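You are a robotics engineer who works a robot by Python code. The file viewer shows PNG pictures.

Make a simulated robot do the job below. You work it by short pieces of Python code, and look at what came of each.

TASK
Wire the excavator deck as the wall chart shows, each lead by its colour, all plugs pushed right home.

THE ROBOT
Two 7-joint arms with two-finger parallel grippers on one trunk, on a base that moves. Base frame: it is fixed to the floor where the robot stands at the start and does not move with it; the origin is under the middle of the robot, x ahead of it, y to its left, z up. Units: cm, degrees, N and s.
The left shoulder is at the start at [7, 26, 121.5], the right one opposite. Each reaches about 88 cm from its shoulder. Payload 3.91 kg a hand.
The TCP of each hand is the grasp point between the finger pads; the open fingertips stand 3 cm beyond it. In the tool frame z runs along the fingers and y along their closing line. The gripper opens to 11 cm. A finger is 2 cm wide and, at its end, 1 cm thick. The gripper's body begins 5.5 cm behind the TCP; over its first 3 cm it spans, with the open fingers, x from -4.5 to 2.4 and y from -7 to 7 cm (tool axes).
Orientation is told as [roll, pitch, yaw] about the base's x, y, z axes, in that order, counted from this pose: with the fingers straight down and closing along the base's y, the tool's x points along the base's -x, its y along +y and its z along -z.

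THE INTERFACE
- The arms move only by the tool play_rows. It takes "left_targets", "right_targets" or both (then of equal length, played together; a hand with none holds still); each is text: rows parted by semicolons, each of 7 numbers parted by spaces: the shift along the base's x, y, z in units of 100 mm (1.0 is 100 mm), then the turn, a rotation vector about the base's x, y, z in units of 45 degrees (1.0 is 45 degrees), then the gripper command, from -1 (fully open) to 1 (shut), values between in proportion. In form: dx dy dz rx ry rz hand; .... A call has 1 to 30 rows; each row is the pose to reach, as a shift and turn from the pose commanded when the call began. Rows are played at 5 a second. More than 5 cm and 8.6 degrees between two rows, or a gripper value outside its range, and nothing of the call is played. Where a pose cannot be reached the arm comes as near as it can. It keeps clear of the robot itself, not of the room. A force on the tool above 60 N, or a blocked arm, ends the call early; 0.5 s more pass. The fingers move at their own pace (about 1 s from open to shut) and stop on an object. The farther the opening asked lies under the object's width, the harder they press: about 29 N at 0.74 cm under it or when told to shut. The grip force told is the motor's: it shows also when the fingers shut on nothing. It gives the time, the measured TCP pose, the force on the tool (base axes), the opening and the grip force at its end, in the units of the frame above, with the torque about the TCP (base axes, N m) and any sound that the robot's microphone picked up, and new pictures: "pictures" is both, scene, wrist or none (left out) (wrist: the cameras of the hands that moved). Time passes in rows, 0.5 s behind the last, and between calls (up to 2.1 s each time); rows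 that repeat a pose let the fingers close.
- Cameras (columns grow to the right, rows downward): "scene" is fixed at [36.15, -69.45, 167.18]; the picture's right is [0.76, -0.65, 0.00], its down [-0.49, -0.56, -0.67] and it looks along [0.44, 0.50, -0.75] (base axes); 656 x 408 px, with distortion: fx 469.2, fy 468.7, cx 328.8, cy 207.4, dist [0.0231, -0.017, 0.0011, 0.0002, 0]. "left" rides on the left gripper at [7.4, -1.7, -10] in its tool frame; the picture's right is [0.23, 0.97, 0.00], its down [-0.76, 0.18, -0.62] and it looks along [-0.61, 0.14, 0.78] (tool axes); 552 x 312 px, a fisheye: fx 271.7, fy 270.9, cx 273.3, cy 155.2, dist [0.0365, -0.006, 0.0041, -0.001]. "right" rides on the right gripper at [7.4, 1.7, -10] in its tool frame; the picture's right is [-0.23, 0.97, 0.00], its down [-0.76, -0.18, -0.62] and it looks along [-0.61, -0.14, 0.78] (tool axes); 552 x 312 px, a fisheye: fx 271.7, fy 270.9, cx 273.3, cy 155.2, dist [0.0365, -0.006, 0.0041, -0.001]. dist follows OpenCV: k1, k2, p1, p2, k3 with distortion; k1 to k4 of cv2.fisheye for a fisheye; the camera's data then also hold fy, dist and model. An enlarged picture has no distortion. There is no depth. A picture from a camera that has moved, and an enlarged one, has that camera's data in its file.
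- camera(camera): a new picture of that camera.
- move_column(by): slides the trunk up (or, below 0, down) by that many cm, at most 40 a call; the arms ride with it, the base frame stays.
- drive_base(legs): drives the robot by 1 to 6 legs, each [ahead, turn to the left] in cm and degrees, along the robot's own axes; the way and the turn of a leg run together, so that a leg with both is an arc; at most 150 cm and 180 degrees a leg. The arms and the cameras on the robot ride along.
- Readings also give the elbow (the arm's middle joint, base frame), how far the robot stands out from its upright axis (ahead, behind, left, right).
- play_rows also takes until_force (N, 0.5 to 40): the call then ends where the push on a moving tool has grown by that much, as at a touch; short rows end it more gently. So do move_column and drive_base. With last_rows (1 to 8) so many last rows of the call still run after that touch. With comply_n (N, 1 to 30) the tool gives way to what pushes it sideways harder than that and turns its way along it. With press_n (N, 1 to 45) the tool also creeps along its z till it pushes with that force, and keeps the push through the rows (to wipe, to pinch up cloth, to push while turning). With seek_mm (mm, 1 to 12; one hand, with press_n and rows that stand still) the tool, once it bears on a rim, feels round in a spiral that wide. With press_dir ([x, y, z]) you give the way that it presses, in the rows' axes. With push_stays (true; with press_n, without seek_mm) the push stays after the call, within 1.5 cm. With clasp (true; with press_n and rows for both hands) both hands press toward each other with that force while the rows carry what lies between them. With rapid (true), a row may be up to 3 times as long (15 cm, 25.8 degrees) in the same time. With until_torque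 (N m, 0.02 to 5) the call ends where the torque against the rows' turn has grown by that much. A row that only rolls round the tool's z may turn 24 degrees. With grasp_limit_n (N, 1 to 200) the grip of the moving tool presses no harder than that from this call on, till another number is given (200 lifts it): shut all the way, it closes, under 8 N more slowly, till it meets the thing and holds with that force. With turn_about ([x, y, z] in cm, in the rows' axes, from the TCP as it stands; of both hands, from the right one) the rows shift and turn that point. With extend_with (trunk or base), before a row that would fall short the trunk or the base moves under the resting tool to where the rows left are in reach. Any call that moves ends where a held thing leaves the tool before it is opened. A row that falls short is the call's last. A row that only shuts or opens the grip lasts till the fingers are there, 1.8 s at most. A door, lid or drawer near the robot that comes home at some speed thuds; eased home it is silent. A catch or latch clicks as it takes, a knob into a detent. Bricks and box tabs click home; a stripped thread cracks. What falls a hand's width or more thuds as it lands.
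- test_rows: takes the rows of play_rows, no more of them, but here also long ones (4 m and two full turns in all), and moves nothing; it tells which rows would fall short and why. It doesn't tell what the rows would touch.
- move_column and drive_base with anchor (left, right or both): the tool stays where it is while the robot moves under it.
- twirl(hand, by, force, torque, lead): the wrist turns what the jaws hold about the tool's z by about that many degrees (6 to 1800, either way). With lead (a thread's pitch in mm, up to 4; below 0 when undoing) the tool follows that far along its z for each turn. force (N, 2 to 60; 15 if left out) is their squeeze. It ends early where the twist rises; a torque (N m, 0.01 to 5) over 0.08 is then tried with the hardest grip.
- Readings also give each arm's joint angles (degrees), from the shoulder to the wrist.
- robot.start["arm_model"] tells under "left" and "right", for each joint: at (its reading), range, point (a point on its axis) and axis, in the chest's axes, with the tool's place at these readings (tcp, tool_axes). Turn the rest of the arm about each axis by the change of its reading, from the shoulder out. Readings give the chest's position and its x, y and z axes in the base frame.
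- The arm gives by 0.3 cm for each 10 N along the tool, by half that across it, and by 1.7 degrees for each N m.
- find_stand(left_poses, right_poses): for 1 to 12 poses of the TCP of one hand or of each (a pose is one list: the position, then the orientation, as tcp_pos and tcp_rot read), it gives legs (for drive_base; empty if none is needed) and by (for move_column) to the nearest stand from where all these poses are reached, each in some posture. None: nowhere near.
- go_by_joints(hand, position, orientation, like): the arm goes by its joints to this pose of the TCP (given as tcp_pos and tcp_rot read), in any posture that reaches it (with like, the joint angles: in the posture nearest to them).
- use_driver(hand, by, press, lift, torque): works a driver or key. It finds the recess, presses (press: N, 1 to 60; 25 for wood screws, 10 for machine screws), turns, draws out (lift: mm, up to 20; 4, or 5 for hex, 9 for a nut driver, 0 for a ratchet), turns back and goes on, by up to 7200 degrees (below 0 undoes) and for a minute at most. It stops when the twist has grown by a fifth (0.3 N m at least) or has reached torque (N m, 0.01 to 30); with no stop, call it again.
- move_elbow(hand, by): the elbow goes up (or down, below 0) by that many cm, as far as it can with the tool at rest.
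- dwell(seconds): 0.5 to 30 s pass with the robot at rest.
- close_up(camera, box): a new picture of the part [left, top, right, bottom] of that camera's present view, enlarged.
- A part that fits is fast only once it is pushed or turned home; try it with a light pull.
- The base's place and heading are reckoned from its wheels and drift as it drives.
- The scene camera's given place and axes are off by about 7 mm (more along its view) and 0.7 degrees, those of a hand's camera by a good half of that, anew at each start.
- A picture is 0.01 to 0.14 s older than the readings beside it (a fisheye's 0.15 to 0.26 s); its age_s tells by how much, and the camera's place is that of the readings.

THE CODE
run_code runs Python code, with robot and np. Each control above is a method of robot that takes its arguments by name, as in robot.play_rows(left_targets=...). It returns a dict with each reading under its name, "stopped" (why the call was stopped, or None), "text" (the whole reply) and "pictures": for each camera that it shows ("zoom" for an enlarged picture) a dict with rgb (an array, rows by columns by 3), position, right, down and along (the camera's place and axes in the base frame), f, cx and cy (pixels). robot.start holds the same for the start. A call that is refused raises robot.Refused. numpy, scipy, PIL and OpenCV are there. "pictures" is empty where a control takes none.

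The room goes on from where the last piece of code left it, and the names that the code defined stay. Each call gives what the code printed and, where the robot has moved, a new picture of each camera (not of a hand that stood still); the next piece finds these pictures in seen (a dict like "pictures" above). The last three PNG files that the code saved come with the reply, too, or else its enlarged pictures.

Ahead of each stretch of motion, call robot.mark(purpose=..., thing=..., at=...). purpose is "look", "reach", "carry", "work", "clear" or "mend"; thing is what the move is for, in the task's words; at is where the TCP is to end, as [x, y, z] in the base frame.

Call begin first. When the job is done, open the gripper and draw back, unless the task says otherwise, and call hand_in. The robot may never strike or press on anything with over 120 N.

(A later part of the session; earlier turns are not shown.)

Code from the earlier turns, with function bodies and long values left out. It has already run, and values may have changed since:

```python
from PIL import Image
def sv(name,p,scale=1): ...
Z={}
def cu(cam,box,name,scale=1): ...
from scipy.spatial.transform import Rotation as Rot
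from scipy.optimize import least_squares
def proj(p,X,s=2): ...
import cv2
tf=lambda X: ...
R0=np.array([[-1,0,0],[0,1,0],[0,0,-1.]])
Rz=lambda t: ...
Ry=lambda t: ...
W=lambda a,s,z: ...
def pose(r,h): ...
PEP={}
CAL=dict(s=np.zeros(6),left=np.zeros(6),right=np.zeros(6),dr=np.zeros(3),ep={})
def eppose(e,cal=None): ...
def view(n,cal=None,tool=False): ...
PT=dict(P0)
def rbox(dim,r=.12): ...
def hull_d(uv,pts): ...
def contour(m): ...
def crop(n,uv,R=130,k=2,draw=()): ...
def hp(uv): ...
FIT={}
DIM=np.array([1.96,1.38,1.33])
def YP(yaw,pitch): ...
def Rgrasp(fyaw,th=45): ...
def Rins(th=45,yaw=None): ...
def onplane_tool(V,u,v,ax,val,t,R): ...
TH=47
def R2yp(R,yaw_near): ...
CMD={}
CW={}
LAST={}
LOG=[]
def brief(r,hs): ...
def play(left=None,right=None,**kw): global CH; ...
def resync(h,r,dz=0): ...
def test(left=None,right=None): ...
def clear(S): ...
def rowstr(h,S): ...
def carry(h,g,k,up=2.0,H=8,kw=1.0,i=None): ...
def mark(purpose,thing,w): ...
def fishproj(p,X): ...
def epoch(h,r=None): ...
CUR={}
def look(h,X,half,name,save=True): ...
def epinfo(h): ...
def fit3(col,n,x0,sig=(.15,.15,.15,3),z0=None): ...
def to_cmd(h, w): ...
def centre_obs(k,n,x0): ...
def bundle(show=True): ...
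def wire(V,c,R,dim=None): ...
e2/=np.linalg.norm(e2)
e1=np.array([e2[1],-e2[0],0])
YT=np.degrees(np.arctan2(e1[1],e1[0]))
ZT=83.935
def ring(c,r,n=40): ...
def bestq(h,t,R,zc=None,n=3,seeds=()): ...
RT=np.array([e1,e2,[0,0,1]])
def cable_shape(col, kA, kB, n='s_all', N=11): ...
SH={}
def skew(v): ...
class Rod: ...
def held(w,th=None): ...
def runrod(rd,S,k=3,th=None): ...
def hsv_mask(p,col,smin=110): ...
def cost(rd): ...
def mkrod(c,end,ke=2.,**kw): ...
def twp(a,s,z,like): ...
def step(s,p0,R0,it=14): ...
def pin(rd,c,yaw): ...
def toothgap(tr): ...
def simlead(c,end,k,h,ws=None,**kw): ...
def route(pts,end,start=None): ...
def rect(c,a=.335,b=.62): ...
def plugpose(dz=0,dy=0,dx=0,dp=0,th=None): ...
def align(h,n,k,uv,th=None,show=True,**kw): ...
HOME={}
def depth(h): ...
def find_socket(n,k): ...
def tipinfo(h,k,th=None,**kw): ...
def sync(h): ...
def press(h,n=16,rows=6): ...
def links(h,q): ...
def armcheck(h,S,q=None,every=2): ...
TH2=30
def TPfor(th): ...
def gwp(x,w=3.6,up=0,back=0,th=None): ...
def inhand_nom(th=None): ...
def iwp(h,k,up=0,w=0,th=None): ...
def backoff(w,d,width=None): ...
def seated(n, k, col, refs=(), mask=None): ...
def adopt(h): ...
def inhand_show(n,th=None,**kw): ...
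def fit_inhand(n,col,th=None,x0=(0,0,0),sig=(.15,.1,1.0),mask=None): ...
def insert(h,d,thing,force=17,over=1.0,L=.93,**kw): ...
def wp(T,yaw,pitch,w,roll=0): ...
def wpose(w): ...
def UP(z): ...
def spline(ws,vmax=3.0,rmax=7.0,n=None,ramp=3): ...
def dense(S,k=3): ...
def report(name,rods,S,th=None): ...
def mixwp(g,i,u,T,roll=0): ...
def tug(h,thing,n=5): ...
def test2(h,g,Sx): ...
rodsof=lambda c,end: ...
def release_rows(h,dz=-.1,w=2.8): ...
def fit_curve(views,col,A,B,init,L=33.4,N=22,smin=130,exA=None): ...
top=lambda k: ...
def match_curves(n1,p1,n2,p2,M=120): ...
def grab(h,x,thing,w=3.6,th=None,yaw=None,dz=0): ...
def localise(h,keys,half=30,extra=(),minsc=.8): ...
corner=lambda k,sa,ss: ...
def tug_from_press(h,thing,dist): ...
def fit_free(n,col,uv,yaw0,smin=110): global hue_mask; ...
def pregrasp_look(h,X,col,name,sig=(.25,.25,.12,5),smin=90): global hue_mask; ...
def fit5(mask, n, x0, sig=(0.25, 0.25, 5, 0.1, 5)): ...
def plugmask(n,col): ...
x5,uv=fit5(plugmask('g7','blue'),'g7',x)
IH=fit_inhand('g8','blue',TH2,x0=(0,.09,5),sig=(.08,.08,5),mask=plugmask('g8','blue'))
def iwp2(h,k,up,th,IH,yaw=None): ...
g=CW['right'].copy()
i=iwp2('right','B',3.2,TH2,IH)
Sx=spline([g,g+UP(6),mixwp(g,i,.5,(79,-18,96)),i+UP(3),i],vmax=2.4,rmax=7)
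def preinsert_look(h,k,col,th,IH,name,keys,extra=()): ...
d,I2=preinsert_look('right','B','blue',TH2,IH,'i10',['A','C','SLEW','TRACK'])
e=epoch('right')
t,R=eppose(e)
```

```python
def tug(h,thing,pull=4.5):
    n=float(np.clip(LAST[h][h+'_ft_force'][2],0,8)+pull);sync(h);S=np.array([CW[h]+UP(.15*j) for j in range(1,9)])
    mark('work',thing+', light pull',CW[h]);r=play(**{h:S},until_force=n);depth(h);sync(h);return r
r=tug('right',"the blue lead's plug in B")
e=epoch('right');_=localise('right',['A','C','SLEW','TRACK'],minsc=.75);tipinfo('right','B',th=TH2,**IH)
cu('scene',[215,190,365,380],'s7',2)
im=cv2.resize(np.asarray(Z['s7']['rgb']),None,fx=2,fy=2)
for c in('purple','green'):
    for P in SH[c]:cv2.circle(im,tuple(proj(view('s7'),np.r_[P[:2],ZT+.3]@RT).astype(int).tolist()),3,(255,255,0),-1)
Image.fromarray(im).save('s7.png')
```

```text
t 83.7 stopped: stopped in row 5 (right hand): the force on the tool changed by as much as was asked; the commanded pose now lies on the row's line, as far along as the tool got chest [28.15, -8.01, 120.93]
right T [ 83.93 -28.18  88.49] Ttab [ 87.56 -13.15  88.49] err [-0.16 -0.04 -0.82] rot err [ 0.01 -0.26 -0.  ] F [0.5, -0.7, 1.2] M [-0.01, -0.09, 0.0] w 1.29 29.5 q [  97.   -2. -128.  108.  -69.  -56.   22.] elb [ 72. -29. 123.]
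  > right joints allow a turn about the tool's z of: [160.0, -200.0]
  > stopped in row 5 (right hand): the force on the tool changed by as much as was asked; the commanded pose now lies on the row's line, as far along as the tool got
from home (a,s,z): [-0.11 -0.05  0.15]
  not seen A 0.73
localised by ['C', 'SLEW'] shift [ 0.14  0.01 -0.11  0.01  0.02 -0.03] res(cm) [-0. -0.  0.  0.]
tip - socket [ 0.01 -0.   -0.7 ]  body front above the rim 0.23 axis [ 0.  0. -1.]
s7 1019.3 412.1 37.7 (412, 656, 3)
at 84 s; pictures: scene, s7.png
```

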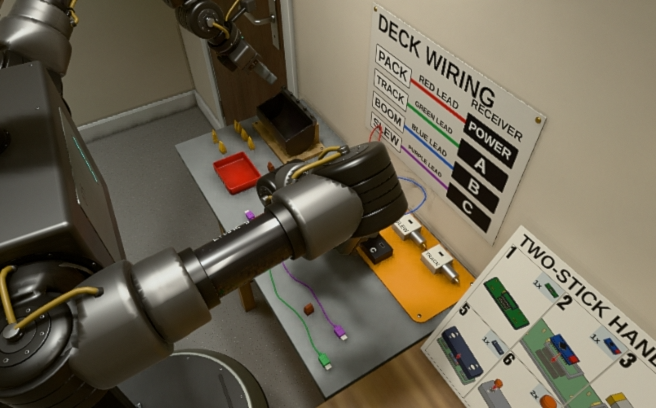

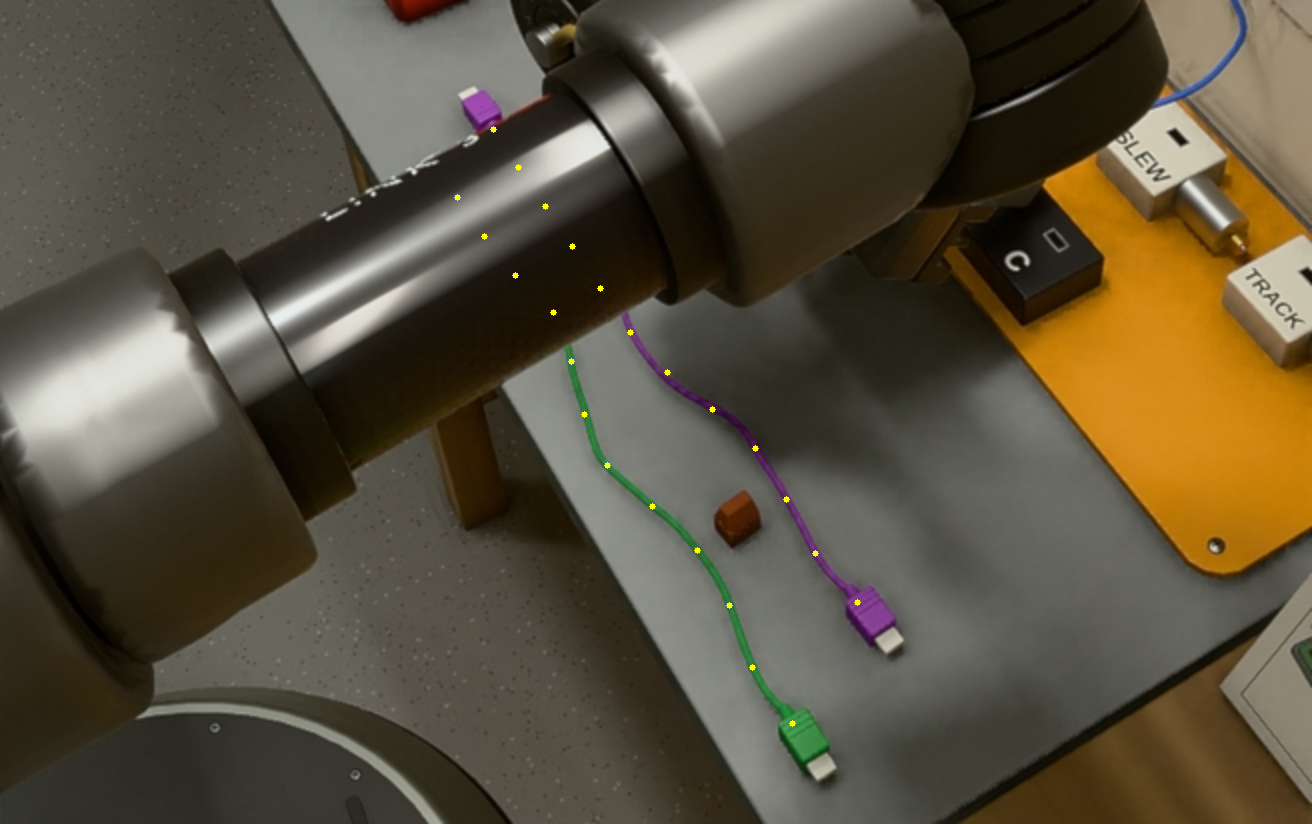

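```python
print(LOG[-1])
t,R=eppose(CUR['right'][0]);look('right',t+3*R[:,2]-[0,0,.5],45,'i12')
for n in('i11','i12'):fit_inhand(n,'blue',TH2,x0=(IH['dx'],IH['dz'],IH['dp']),sig=(.1,.03,1),mask=plugmask(n,'blue'))
q=robot.close_up(camera='left',box=[455,145,495,185])['pictures']['zoom'];sv('l6.png',q,2)
```

```text
t: 83.7
left_tcp_pos: [86.6, 12.32, 107.26]
left_tcp_rot: [0.2, 36.1, 170.3]
left_ft_force: [0.2, 0.7, 0.5]
left_moment: [0.04, 0.0, 0.0]
left_width: 4.0
left_grip_force: 0.0
left_joint angles: [130.3, 51.6, -125.6, 132.2, -66.1, -19.5, -9.8]
left_elbow: [68.47, 37.01, 135.99]
right_tcp_pos: [81.55, -27.76, 90.26]
right_tcp_rot: [-0.1, 53.8, 169.9]
right_ft_force: [0.5, -0.7, 1.2]
right_moment: [-0.01, -0.09, 0.0]
right_width: 1.29
right_grip_force: 29.5
right_joint angles: [97.1, -2.3, -128.0, 108.4, -69.0, -56.4, 22.0]
right_elbow: [65.7, -40.73, 123.4]
right joints allow a turn about the tool's z of: [160.0, -200.0]
trunk travel left (down, up): [-71.8, 22.2]
robot x, y, heading: [28.05, -8.4, -14.9]
stands out: [59.9, 28.4, 61.9, 32.6]
chest position: [28.15, -8.01, 120.93]
chest axes: [[0.9669, -0.255, -0.0004], [0.255, 0.9669, -0.0003], [0.0005, 0.0002, 1.0]]
stopped in row 5 (right hand): the force on the tool changed by as much as was asked; the commanded pose now lies on the row's line, as far along as the tool got
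in hand dx,dz,dp [0.03 0.13 6.36]
in hand dx,dz,dp [0.03 0.13 6.27]
at 84 s; pictures: i12.png, l6.png
```

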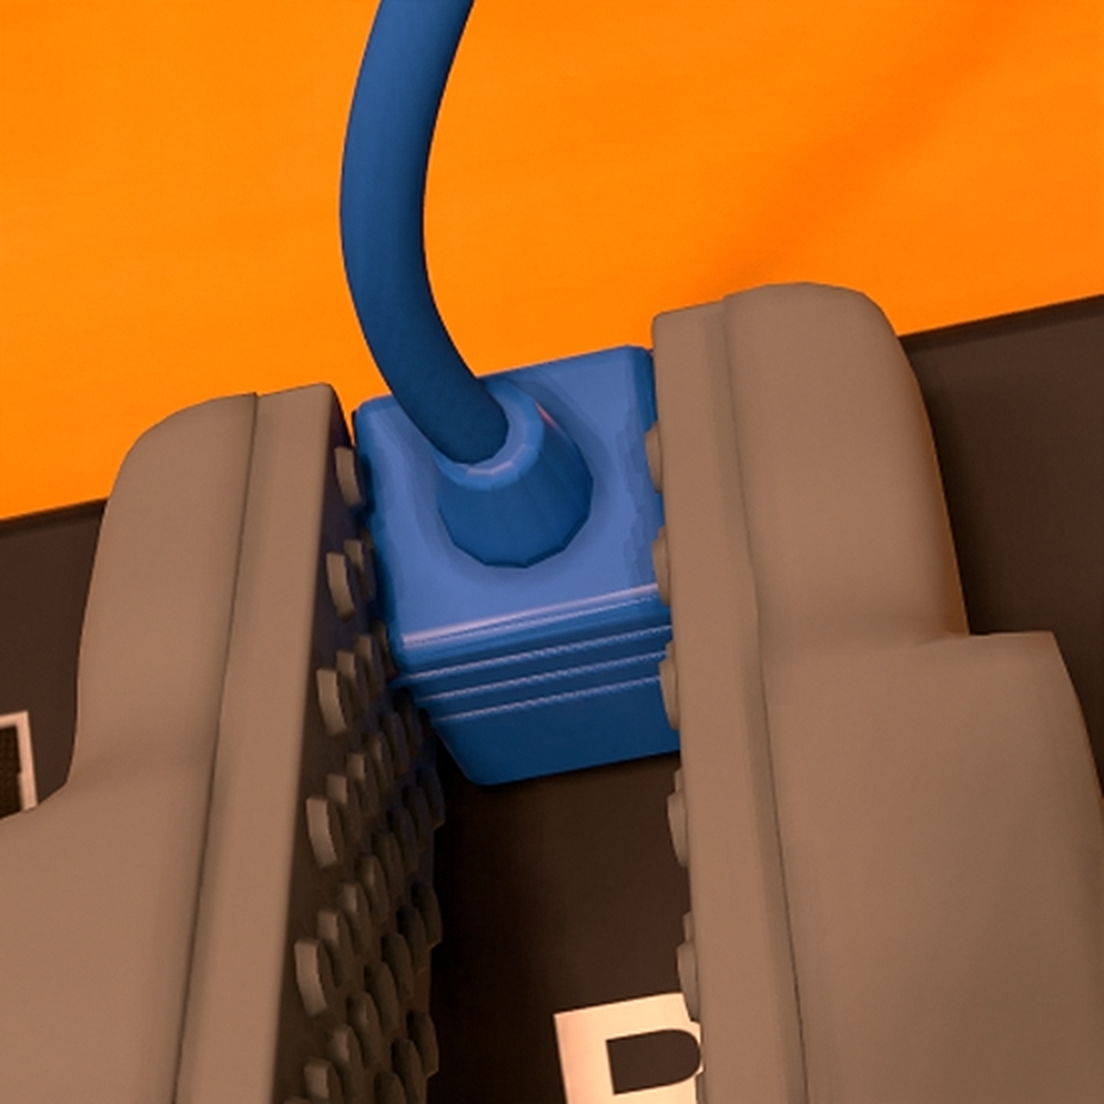

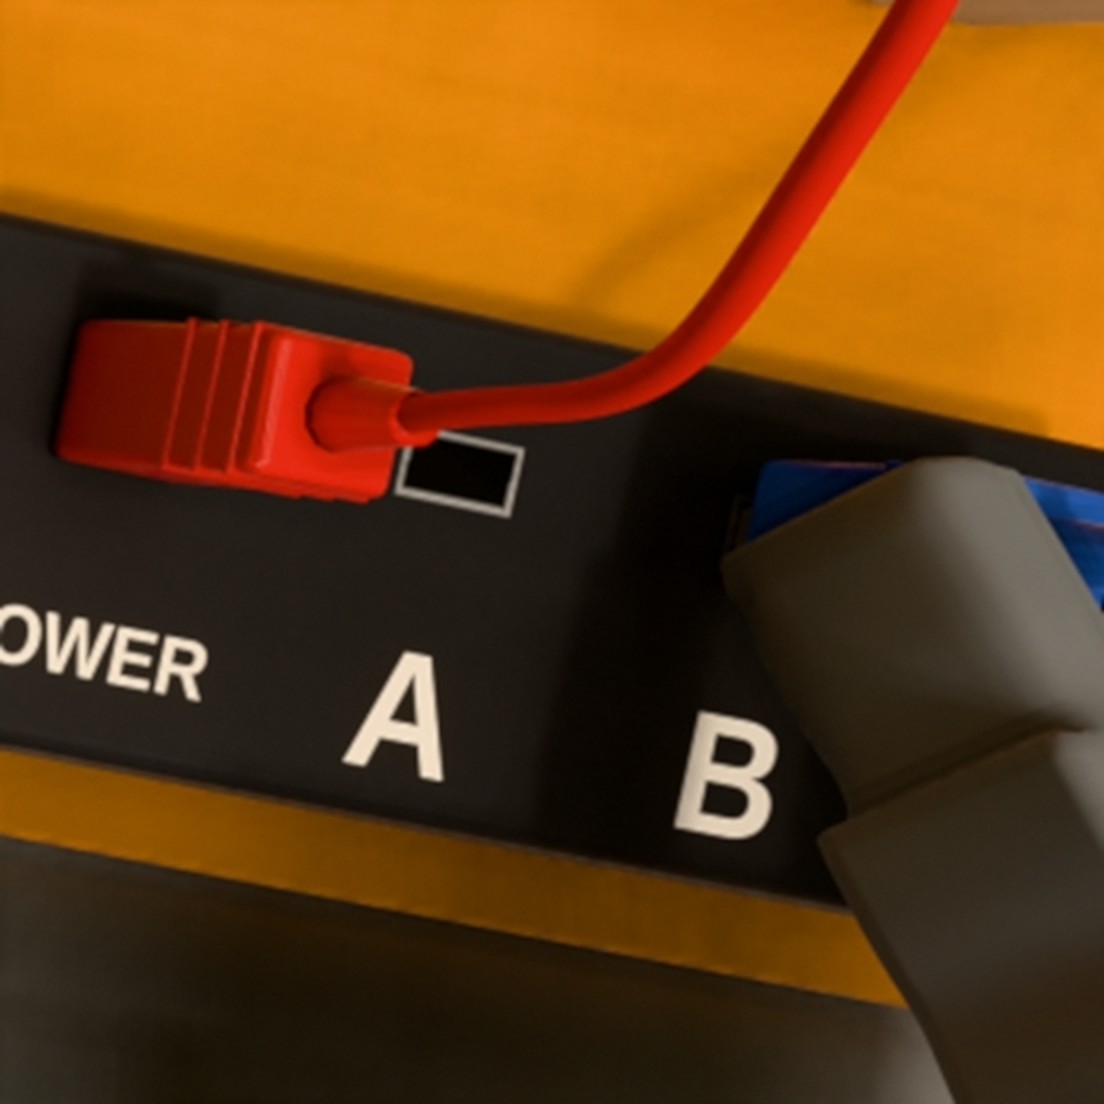

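```python
adopt('right');d=tipinfo('right','B',th=TH2,**IH);c=CW['right'].copy()
mark('mend',"the blue lead's plug, lifted clear of B and pressed home again",c)
up=.35-d[2]
r=play(right=np.array([c+UP(up*u) for u in(.3,.65,1,1)]))
e=epoch('right');_=localise('right',['A','C','SLEW','TRACK'],minsc=.72);d=tipinfo('right','B',th=TH2,**IH)
def insert(h,d,thing,over=1.0,L=.93,purpose='work',force=24):
    adopt(h);w0=CW[h].copy();w=w0.copy();w[:3]-=d[0]*e1+d[1]*e2;z0=w0[2]-d[2]
    home=w.copy();home[2]=z0-L;HOME[h]=home;t,R=pose(LAST[h],h);HOME[h+'off']=t+3*R[:,2]-w0[:3]
    zs=list(np.arange(w0[2]-.3,z0+.35,-.5))+list(np.linspace(z0+.25,z0-L-over,13));zs+=[zs[-1]]*2
    S=np.array([np.r_[w0[:2]+(w[:2]-w0[:2])*min(1,(j+1)/(3 if d[2]>1.5 else 1)),z,w[3:]] for j,z in enumerate(zs)])
    mark(purpose,thing,home);r=play(**{h:S},until_force=force);depth(h);return r
if abs(d[0])<.15 and abs(d[1])<.15 and d[2]>0:
    r=insert('right',d,"the blue lead's plug into B",over=.9,purpose='mend')
    e=epoch('right');_=localise('right',['A','C','SLEW','TRACK'],minsc=.72);tipinfo('right','B',th=TH2,**IH)
q=robot.close_up(camera='left',box=[455,145,495,185])['pictures']['zoom'];sv('l6.png',q,2)
```

```text
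tip - socket [ 0.01 -0.   -0.7 ]  body front above the rim 0.23 axis [ 0.  0. -1.]
t 84.9 stopped: None chest [28.17, -8.02, 120.92]
right T [ 83.94 -28.23  89.43] Ttab [ 87.58 -13.2   89.43] err [-0.15 -0.08  0.04] rot err [0.01 0.04 0.02] F [-0.7, 0.6, 0.9] M [0.0, -0.02, 0.01] w 1.29 29.3 q [  98.   -2. -127.  109.  -70.  -55.   22.] elb [ 72. -29. 124.]
  > right joints allow a turn about the tool's z of: [160.0, -200.0]
  > heard: pop
  not seen A 0.49
localised by ['C', 'SLEW', 'TRACK'] shift [ 0.06  0.07 -0.03  0.01  0.02 -0.01] res(cm) [-0. -0. -0.  0.  0.  0.]
tip - socket [-0.09 -0.05  0.28]  body front above the rim 1.21 axis [-0.  0. -1.]
t 88.5 stopped: stopped in row 15 (right hand): the force on the tool changed by as much as was asked; the commanded pose now lies on the row's line, as far along as the tool got chest [27.88, -8.12, 120.89]
right T [ 83.97 -28.06  88.22] Ttab [ 87.57 -13.03  88.22] err [-0.13  0.08  1.01] rot err [-0.46 -1.3  -0.11] F [-4.3, -0.9, 3.2] M [-0.02, 0.08, -0.06] w 1.29 28.8 q [  96.   -3. -128.  108.  -70.  -58.   23.] elb [ 72. -28. 123.]
  > left_mean force: [-0.12, 0.18, 0.11]
  > right_mean force: [-4.37, -3.61, 22.83]
  > right joints allow a turn about the tool's z of: [160.0, -200.0]
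  > heard: snap
  > stopped in row 15 (right hand): the force on the tool changed by as much as was asked; the commanded pose now lies on the row's line, as far along as the tool got
from home (a,s,z): [-0.1   0.12  0.  ]
localised by ['A', 'C', 'SLEW'] shift [ 0.09 -0.01 -0.04  0.05  0.09 -0.07] res(cm) [-0.01 -0.    0.   -0.    0.    0.01]
tip - socket [ 0.01  0.03 -0.87]  body front above the rim 0.06 axis [ 0.02 -0.   -1.  ]
at 88 s; pictures: scene, l6.png
```

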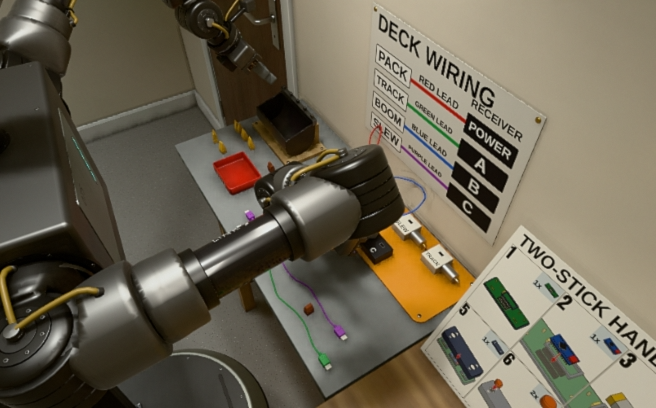

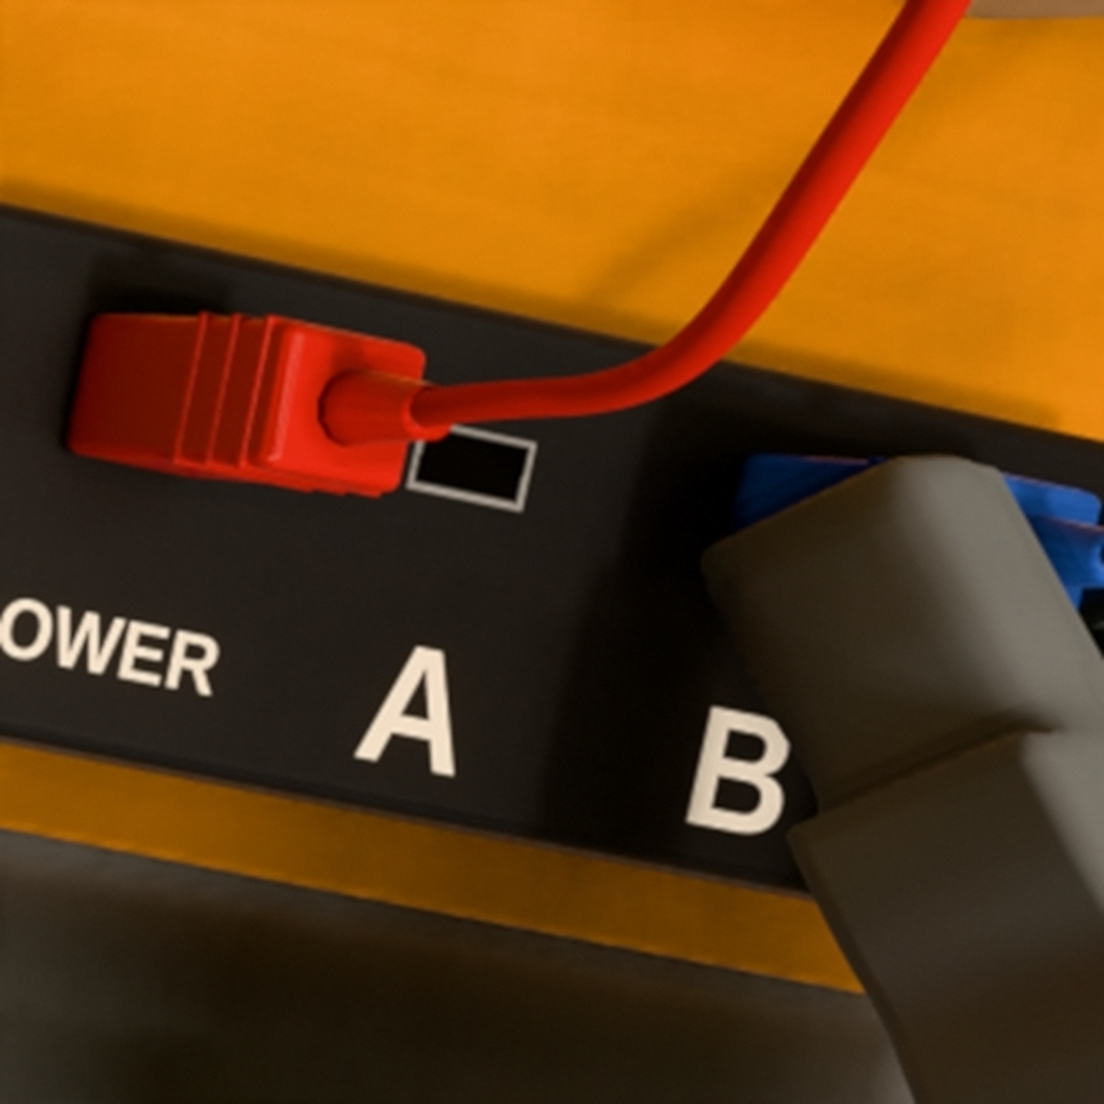

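```python
def tug(h,thing,pull=3.5,k=20):
    f=LAST[h][h+'_ft_force'][2];dist=(f+pull)/k
    if LAST[h]['stopped']:sync(h)
    S=np.array([CW[h]+UP(dist*u) for u in((.4,.75,1,1,1) if dist<.6 else (.35,.65,.87,1,1,1))])
    mark('work',thing+', light pull',HOME[h]);r=play(**{h:S});depth(h);return r
r=tug('right',"the blue lead's plug in B")
e=epoch('right');_=localise('right',['A','C','SLEW','TRACK'],minsc=.72);tipinfo('right','B',th=TH2,**IH)
q=robot.close_up(camera='left',box=[455,145,495,185])['pictures']['zoom'];sv('l6.png',q,1)
```

```text
t 89.5 stopped: None chest [28.1, -8.14, 120.94]
right T [ 83.98 -28.07  88.22] Ttab [ 87.58 -13.03  88.22] err [-0.12  0.07 -0.21] rot err [-0.44 -0.79 -0.09] F [-4.6, -0.9, -2.0] M [0.01, 0.22, -0.02] w 1.29 29.5 q [  96.   -3. -128.  108.  -70.  -58.   23.] elb [ 72. -28. 123.]
  > left_mean force: [0.06, 0.06, 0.07]
  > right_mean force: [-4.68, -0.07, -1.38]
  > right joints allow a turn about the tool's z of: [160.0, -200.0]
from home (a,s,z): [-0.08  0.12  0.01]
localised by ['A', 'C', 'SLEW'] shift [ 0.14 -0.   -0.03  0.04  0.06 -0.04] res(cm) [-0.01 -0.    0.   -0.    0.    0.01]
tip - socket [ 0.    0.03 -0.86]  body front above the rim 0.07 axis [ 0.01 -0.   -1.  ]
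at 90 s; pictures: scene, l6.png
```

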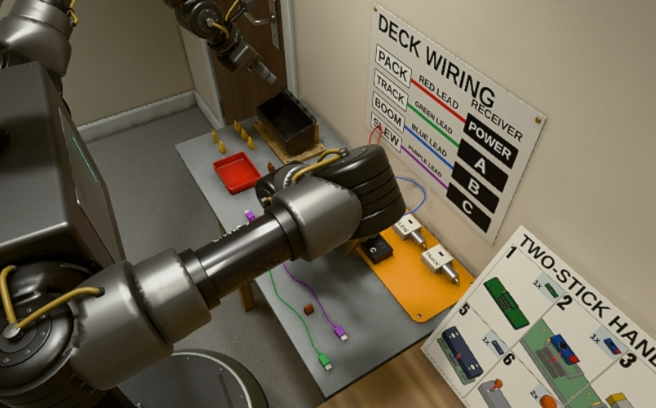

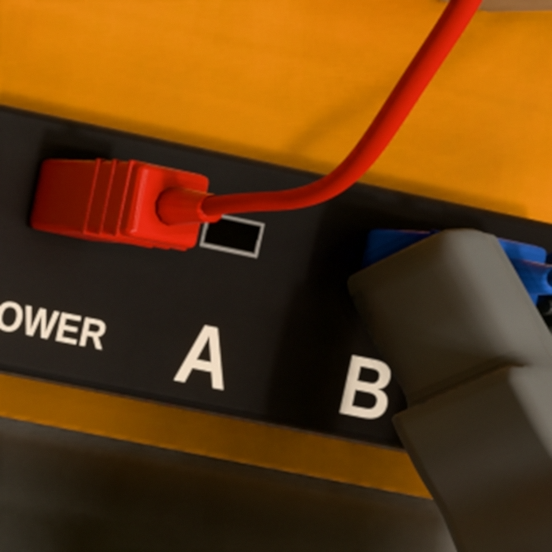

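```python
def release(h,thing,w=2.6):
    F=np.array(LAST[h][h+'_ft_force']);a=CW[h].copy();a[:3]+=F/np.array([40,40,20]);b=a.copy();b[5]=w
    mark('clear',thing,b);return play(**{h:np.array([a,b])})
c0=CW['right'].copy();c0[5]=2.6
g1=gwp(FIT['pL'],up=3,back=.5,w=3.0);g=gwp(FIT['pL'],w=0)
mk=lambda c0:spline([c0,backoff(c0,7,2.8)+UP(2),wp(W(71,-8,98),(c0[3]+g1[3])/2,3,3),g1+UP(5)-np.r_[2*e2,0,0,0,0],g1],vmax=2.9,rmax=7.3)
S2=mk(c0);print(len(S2));q=armcheck('right',np.vstack([S2,g]),every=3);test(right=S2)
```

```text
24
  T [ 87.2 -13.1  88.9] [170.  53.   3.   0.] hand a<87.8 s -20.1..-6.1 z>88.1 arm a<79.3 z>94.3 [  96.   -1. -126.  109.  -72.  -57.   22.] 0.0
  T [ 82.6 -12.4  92.9] [164.  47.   3.   0.] hand a<83.5 s -18.9..-4.4 z>92.2 arm a<78.1 z>99.7 [ 106.   -8. -124.  118.  -81.  -40.   43.] 0.0
  T [ 78.  -10.4  95.2] [151.  31.   3.   0.] hand a<80.4 s -16.2..-1.0 z>94.7 arm a<76.1 z>104.9 [ 114.  -10. -117.  115.  -75.  -12.   48.] 0.0
  T [74.9 -8.1 95.9] [137.  15.   3.   0.] hand a<81.6 s -14.1..0.8 z>95.6 arm a<76.2 z>107.3 [ 115.   -7. -112.  109.  -71.    6.   51.] 0.0
  T [72.6 -5.4 95.8] [123.  -0.   3.   0.] hand a<81.9 s -15.0..1.1 z>95.8 arm a<78.2 z>107.8 [ 110.   -3. -108.  104.  -66.   16.   59.] 0.0
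  T [70.7 -2.2 95. ] [110. -16.   3.   0.] hand a<80.3 s -15.5..1.2 z>94.8 arm a<79.2 z>106.4 [ 103.    4. -103.  105.  -60.   16.   69.] 0.0
  T [69.2  1.5 93.4] [ 96. -32.   3.   0.] hand a<78.3 s -14.8..3.0 z>92.9 arm a<78.6 z>102.9 [ 93.  11. -99. 110. -50.   6.  79.] 0.0
  T [68.2  5.9 89.6] [ 84. -46.   3.   0.] hand a<75.9 s -11.7..6.8 z>88.9 arm a<77.4 z>96.6 [ 78.  14. -98. 112. -38. -10.  79.] 0.0
  T [68.1  7.4 84.8] [ 83. -47.   0.   0.] hand a<75.6 s -10.3..8.2 z>84.1 arm a<77.0 z>91.6 [ 72.  12. -99. 107. -34. -12.  72.] 0.0
every row is in reach
at 90 s; pictures: scene
```

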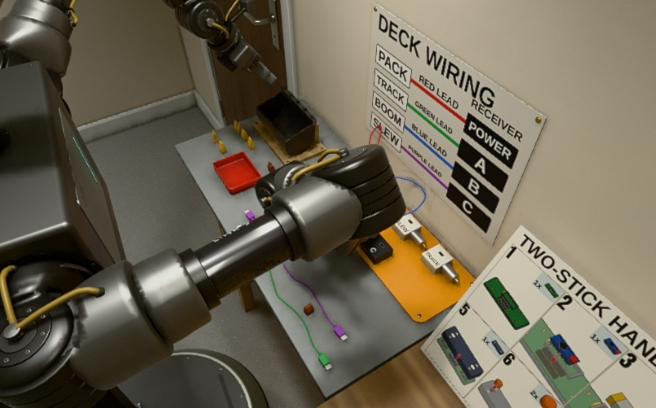

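```python
r=release('right',"the blue lead's plug in B")
mark('reach',"the purple lead's left plug",g);r=play(right=mk(CW['right']))
def pregrasp_look(h,X,col,name,sig=(.2,.2,4,.1,4)):
    epoch(h);look(h,np.r_[X[:2],85.2],45,name,False)
    x,uv=fit5(plugmask(name,col),name,X,sig);print(x,x[:4]-np.r_[X[:3],ZT]);Image.fromarray(crop(name,uv.mean(0),R=400,k=1,draw=[(uv,(255,255,0))])).save('ov.png');return x
x5=pregrasp_look('right',FIT['pL'],'purple','g9')
cu('scene',[330,110,470,290],'s8',2)
q=robot.close_up(camera='left',box=[420,40,552,190])['pictures']['zoom'];epoch('left',LAST['right']);Z['l8']=q;PEP['l8']=CUR['left'][0];sv('l8.png',q,2)
```

```text
t 90.5 stopped: None chest [28.15, -8.13, 120.95]
right T [ 84.19 -27.96  88.32] Ttab [ 87.77 -12.89  88.32] err [ 0.21  0.2  -0.02] rot err [-0.42 -1.41  0.07] F [-1.2, -0.7, 0.5] M [0.02, 0.02, -0.02] w 2.61 0.0 q [  96.   -3. -128.  108.  -70.  -58.   23.] elb [ 72. -28. 123.]
  > right joints allow a turn about the tool's z of: [160.0, -200.0]
t 95.7 stopped: None chest [28.09, -8.15, 120.86]
right T [68.23 -5.05 87.72] Ttab [68.07  6.89 87.72] err [-0.03  0.   -0.08] rot err [-1.27  0.3  -0.04] F [-0.1, 0.3, -0.6] M [-0.02, 0.01, -0.01] w 2.98 0.2 q [  78.   12. -102.  110.  -34.  -11.   79.] elb [ 70. -38. 113.]
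  > right joints allow a turn about the tool's z of: [100.0, -260.0]
[68.02 -5.01 81.48 83.68  2.71] [-0.29 -0.41 -1.51 -0.25]
s8 1072.2 165.5 222.7 (412, 656, 3)
at 96 s; pictures: scene, right, ov.png, s8.png, l8.png
```

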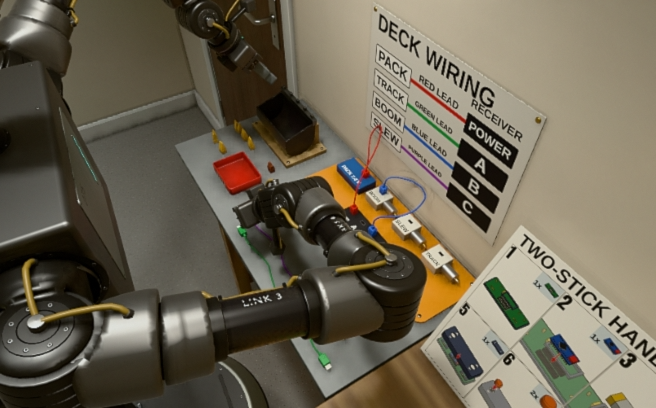

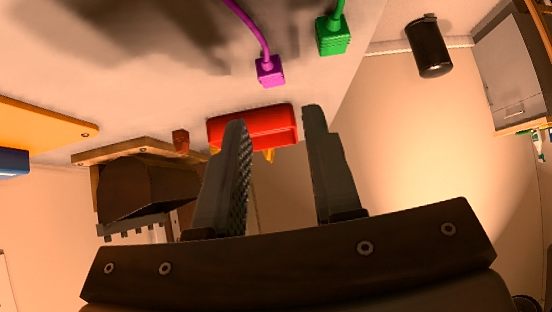

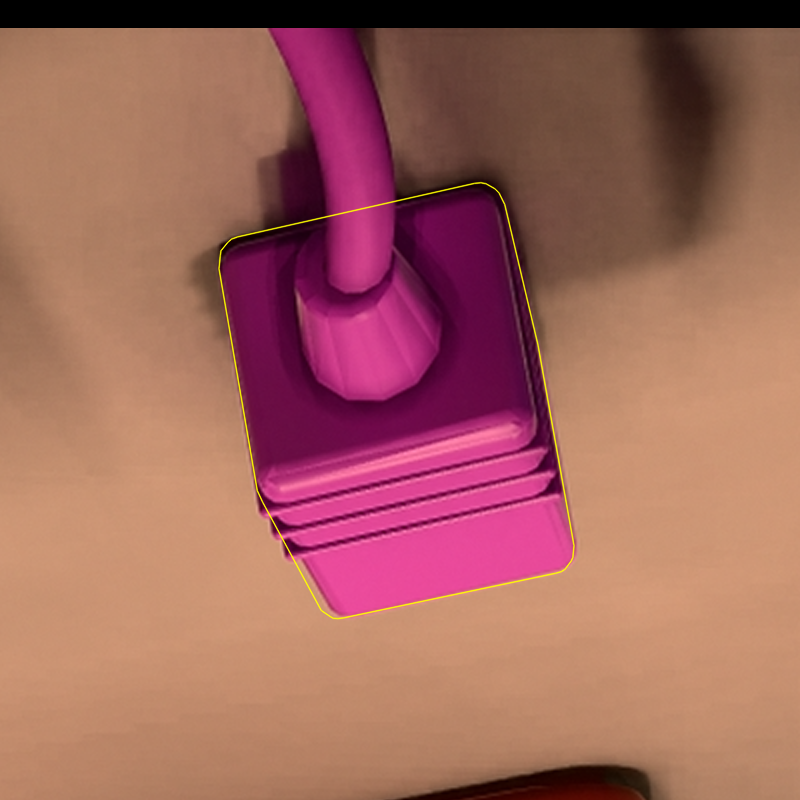

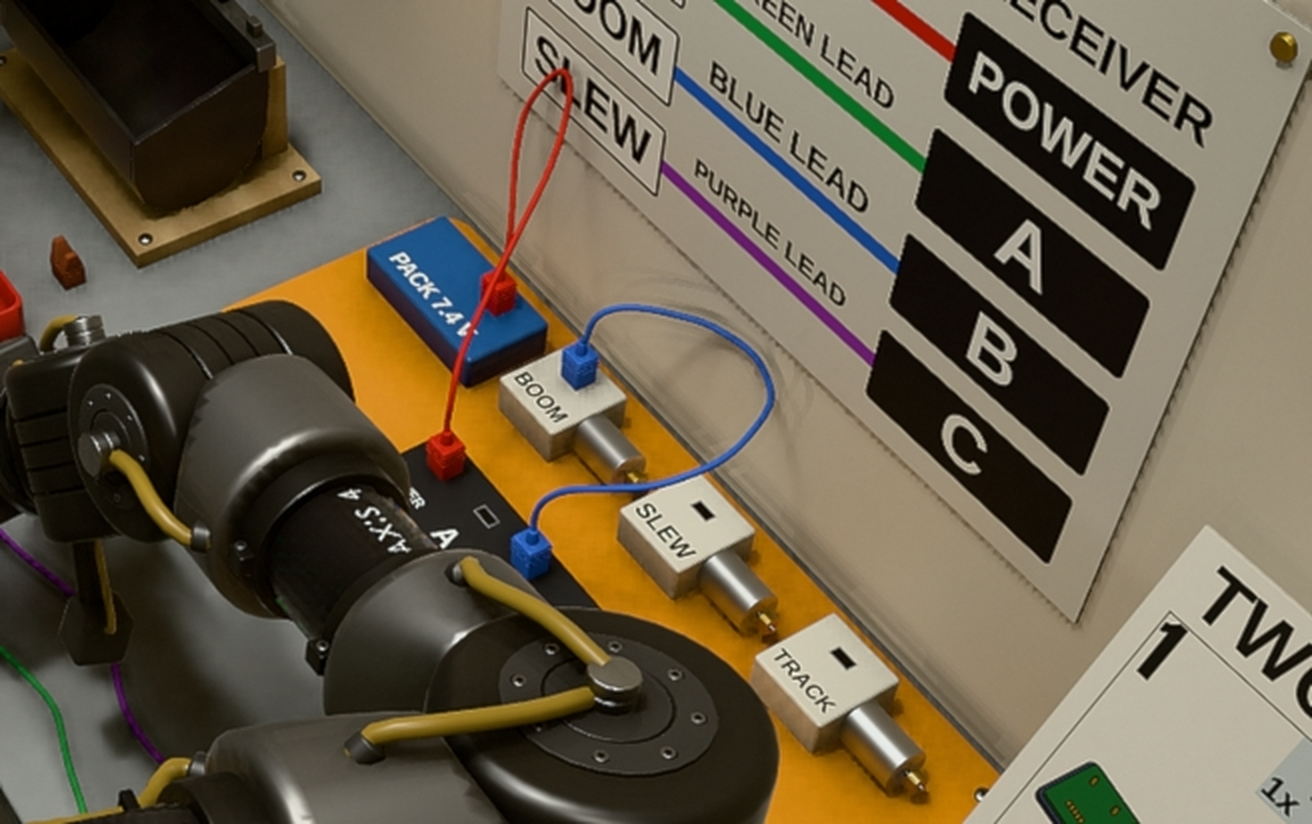

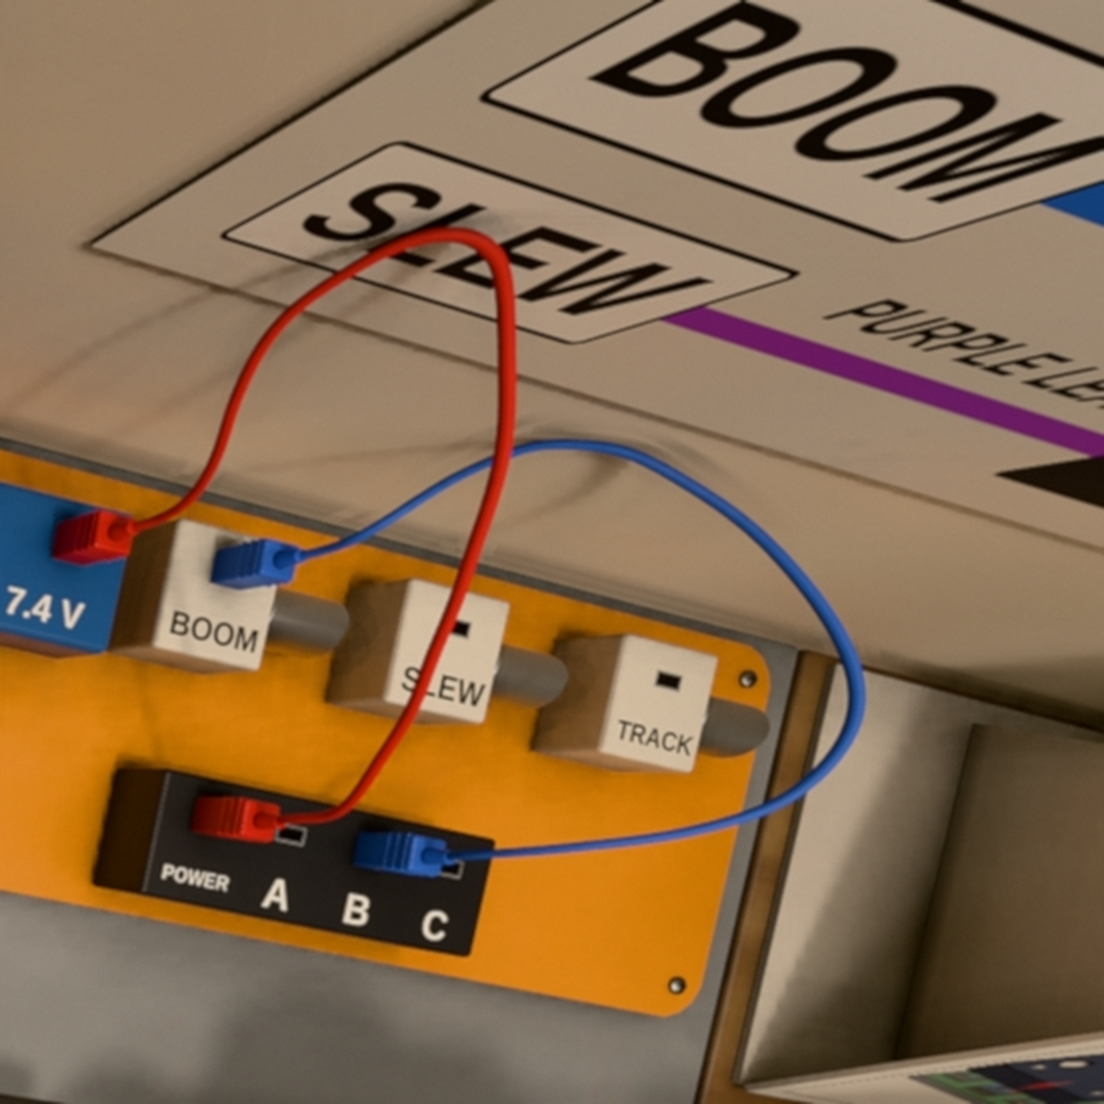

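```python
def adopt(h):
    t,R=eppose(CUR[h][0]);w=CW[h].copy();w[:3]=t+3*R[:,2]
    y,p_,r_=Rot.from_matrix(R@R0.T).as_euler('ZYX',degrees=True);w[3]=y+360*round((w[3]-y)/360);w[4]=p_;w[6]=r_;CW[h]=w;CMD[h]=wpose(w)
def plugmask(n,col):
    im=cv2.resize(np.asarray(Z[n]['rgb']),None,fx=2,fy=2,interpolation=cv2.INTER_CUBIC).astype(float);R,G,B=im[...,0],im[...,1],im[...,2]
    return {'blue':B>R*.85+3,'green':G>R*1.05+3,'purple':(B>G*1.55+12)&(R>G*1.3)}[col]
x5,uv=fit5(plugmask('g9','purple'),'g9',FIT['pL'],(.2,.2,4,.1,.3));print(x5,x5[:4]-np.r_[FIT['pL'][:3],ZT]);Image.fromarray(crop('g9',uv.mean(0),R=300,k=1,draw=[(uv,(255,255,0))])).save('ov.png')
look('right',np.r_[FIT['gL'][:2],84.6],40,'g9g',False);xg,_=fit5(plugmask('g9g','green'),'g9g',FIT['gL'],(.2,.2,4,.1,.3));print('green',xg,xg[:4]-np.r_[FIT['gL'][:3],ZT])
_=localise('left',['TRACK','A','SLEW'],20)
BLp=match_curves('s8',[(532,530),(545,497),(590,489),(660,484),(720,463),(765,415),(763,370),(710,325),(640,308),(600,315),(583,345)],'l8',[(450,856),(560,850),(680,836),(780,803),(845,740),(855,680),(810,590),(720,503),(630,454),(560,444),(460,476),(370,530),(300,556)])
print(BLp[::9].round(1))
```

```text
[68.04 -4.94 80.77 83.75 -0.  ] [-0.27 -0.34 -2.22 -0.19]
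green [64.23 -7.42 82.82 83.69  0.  ] [-0.15 -0.33  2.95 -0.24]
  not seen SLEW 0.7
localised by ['TRACK', 'A'] shift [ 0.08 -0.17 -0.09  0.19  0.04 -0.04] res(cm) [-0.  0.  0. -0.]
[[ 87.6 -13.   89.6]
 [ 88.1 -13.2  91.9]
 [ 88.6 -14.5  93.3]
 [ 89.5 -15.9  94.3]
 [ 90.7 -17.2  95. ]
 [ 92.3 -17.9  95.4]
 [ 94.3 -17.9  95.4]
 [ 96.6 -17.1  95. ]
 [ 98.4 -15.3  94.5]
 [ 99.9 -13.5  93.7]
 [100.7 -11.2  93.1]
 [100.4  -8.7  92.5]
 [ 99.4  -7.   92.4]
 [ 98.   -5.5  92. ]
 [ 96.8  -4.6  90.7]]
at 96 s; pictures: ov.png
```

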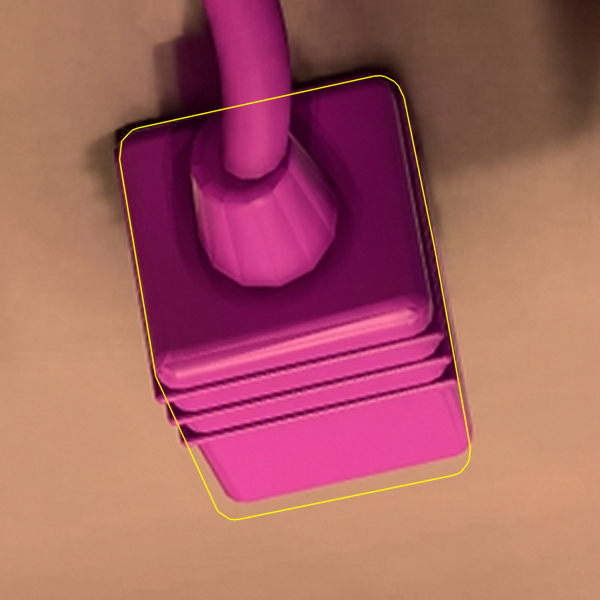

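```python
epinfo('right');e=CUR['right'][0];print(e,PEP['g9'],CAL['ep'].get(e))
look('right',PT['screwL'],25,'g9s',False);print(proj(view('g9s'),PT['screwL']))
uvs=proj(view('g9s'),PT['screwL']);a=crop('g9s',uvs,R=300,k=1,draw=[(proj(view('g9s'),ring(PT['screwL'],.33)),(0,255,255))])
def ovfit(n,x,R=300):
    Rp=Rz(x[2])@Ry(x[4]);P=rbox(DIM)@Rp.T;uv=hp(proj(view(n),P+[x[0],x[1],x[3]-P[:,2].min()]));return crop(n,uv.mean(0),R=R,k=1,draw=[(uv,(255,255,0))])
b=ovfit('g9',np.r_[FIT['pL'][:3],ZT,0]);c=ovfit('g9g',np.r_[FIT['gL'][:3],ZT,0],300)
Image.fromarray(np.hstack([a,b,c])).save('ov.png')
```

```text
read-cmd [-0.02  0.05 -0.03] [-1.27  0.3  -0.04]  pic-cmd [ 0.02 -0.05 -0.03] [-1.33  0.33  0.13]
R29 R29 None
[606.79 573.27]
at 96 s; pictures: ov.png
```

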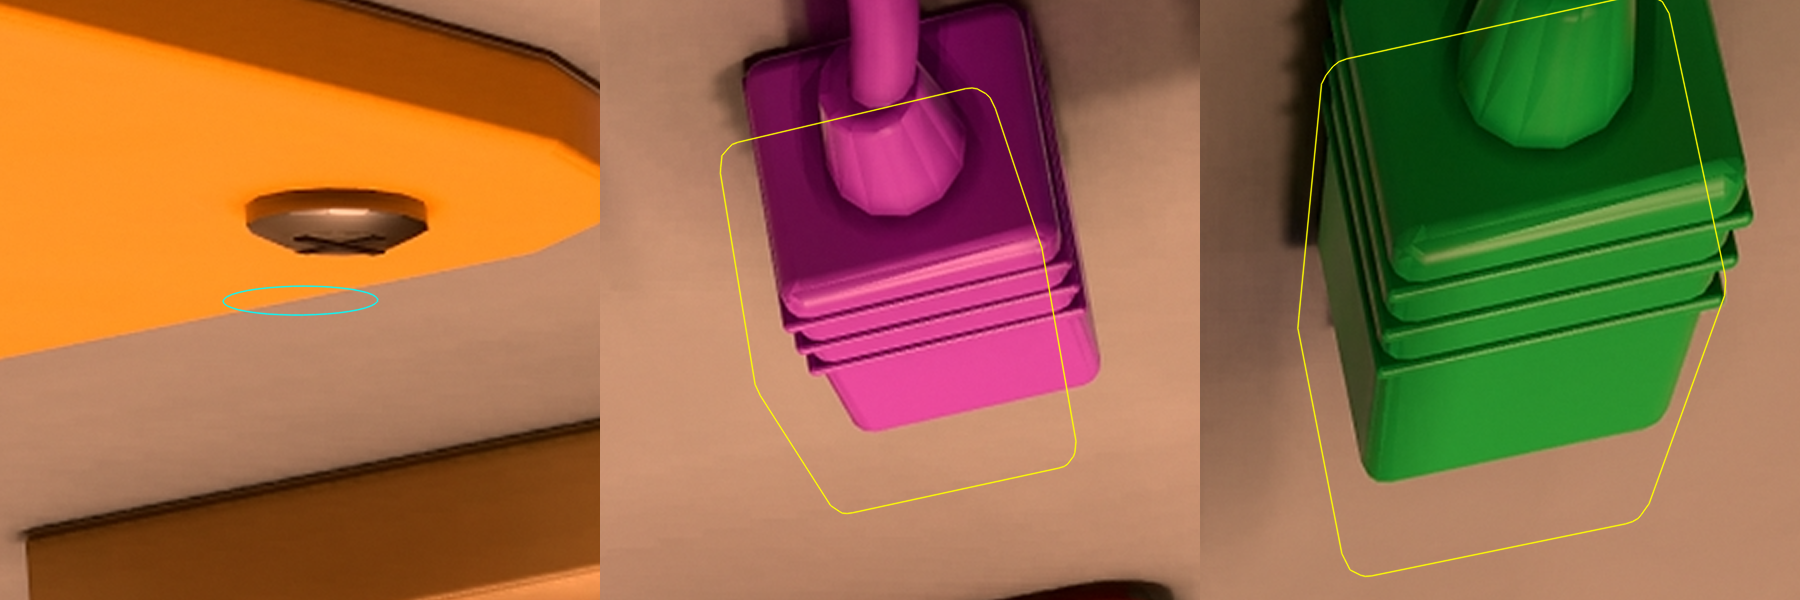

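```python
m=plugmask('g9','purple')
outs=[]
for z0 in (ZT-.1,ZT-.35,ZT-.6):
    C=contour(m);V=view('g9');B=rbox(DIM)
    x0=np.array([68.25,-4.6,83,z0,0.]);x=x0.copy();sg=np.array([.3,.3,4,.3,1])
    def model(x):
        Rp=Rz(x[2])@Ry(x[4]);P=B@Rp.T;return P+[x[0],x[1],x[3]-P[:,2].min()]
    ppc=np.ptp(proj(V,model(x)),axis=0).mean()/2
    for th in(.4,.25,.15,.08,.04,.03):
        sel=C[np.abs(hull_d(proj(V,model(x)),C))<th*ppc];k=np.sqrt(30/len(sel))
        def res(x):
            d=(hull_d(proj(V,model(x)),sel)+.5);s=th*ppc/4
            return np.r_[np.sign(d)*np.sqrt(np.log1p((d/s)**2))*k,(x-x0)/sg/max(1,s/3)]
        s_=least_squares(res,x);x=s_.x
    print(x.round(2),len(sel),round(s_.cost,2),ppc);outs.append(ovfit('g9',x,R=260))
Image.fromarray(np.hstack(outs)).save('ov.png')
print(V['position'],V['along'])
```

```text
[68.16 -4.39 82.84 83.43  0.36] 1080 11.72 195.79035986769796
[68.17 -4.36 82.95 83.42  0.21] 1063 10.18 196.9364718372844
[68.17 -4.34 83.02 83.41  0.11] 1057 9.75 198.07297305945139
[ 64.84 -19.32  90.9 ] [ 0.26  0.96 -0.11]
at 96 s; pictures: ov.png
```

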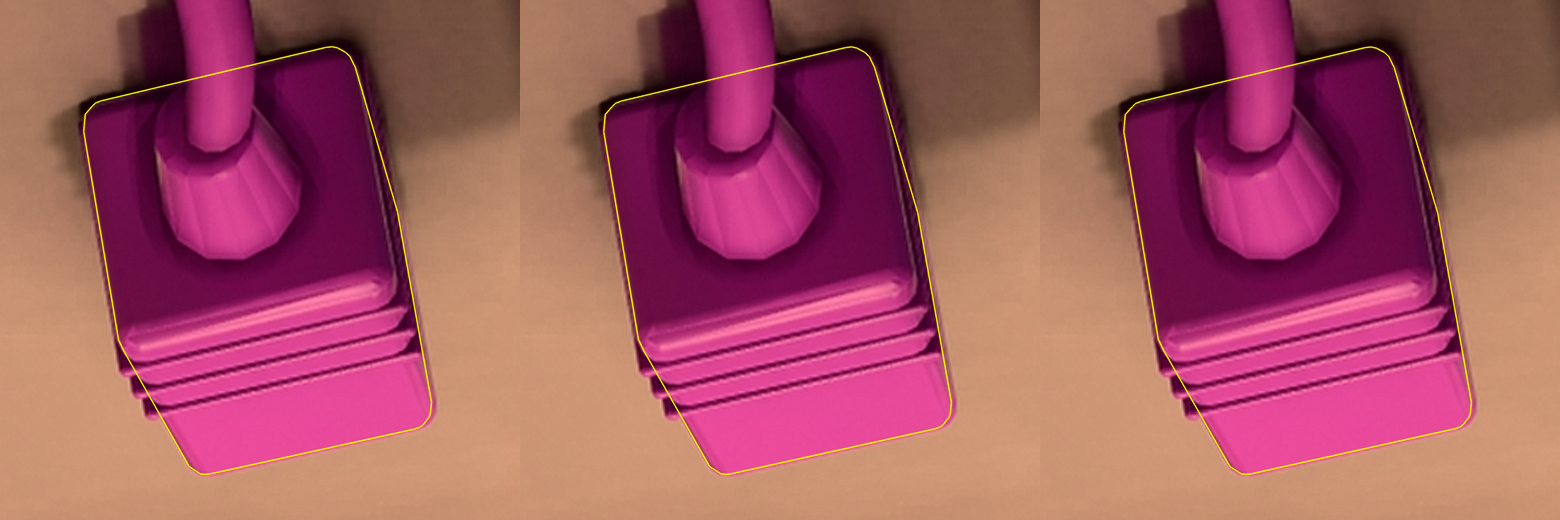

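```python
r=grab('right',np.array([68.14,-4.5,83,83.55]),'purple lead, left plug',w=3.0)
e=epoch('right');t,R=eppose(e);look('right',t+3*R[:,2],50,'h9')
IH=fit_inhand('h9','purple',TH,mask=plugmask('h9','purple'))
```

```text
t 98.1 stopped: None chest [27.96, -8.06, 120.98]
right T [68.13 -4.34 84.67] Ttab [67.85  7.57 84.67] err [-0.01  0.11  0.25] rot err [ 0.18 -0.16  0.25] F [-1.5, -1.4, 8.2] M [0.08, 0.06, 0.04] w 1.28 28.3 q [  74.   12. -103.  107.  -31.  -11.   73.] elb [ 69. -37. 110.]
  > left_mean force: [-0.12, 0.3, 0.24]
  > right_mean force: [-1.55, -2.42, 8.03]
  > right joints allow a turn about the tool's z of: [110.0, -260.0]
in hand dx,dz,dp [-0.03 -0.09  0.13]
at 98 s; pictures: scene, right, h9.png
```

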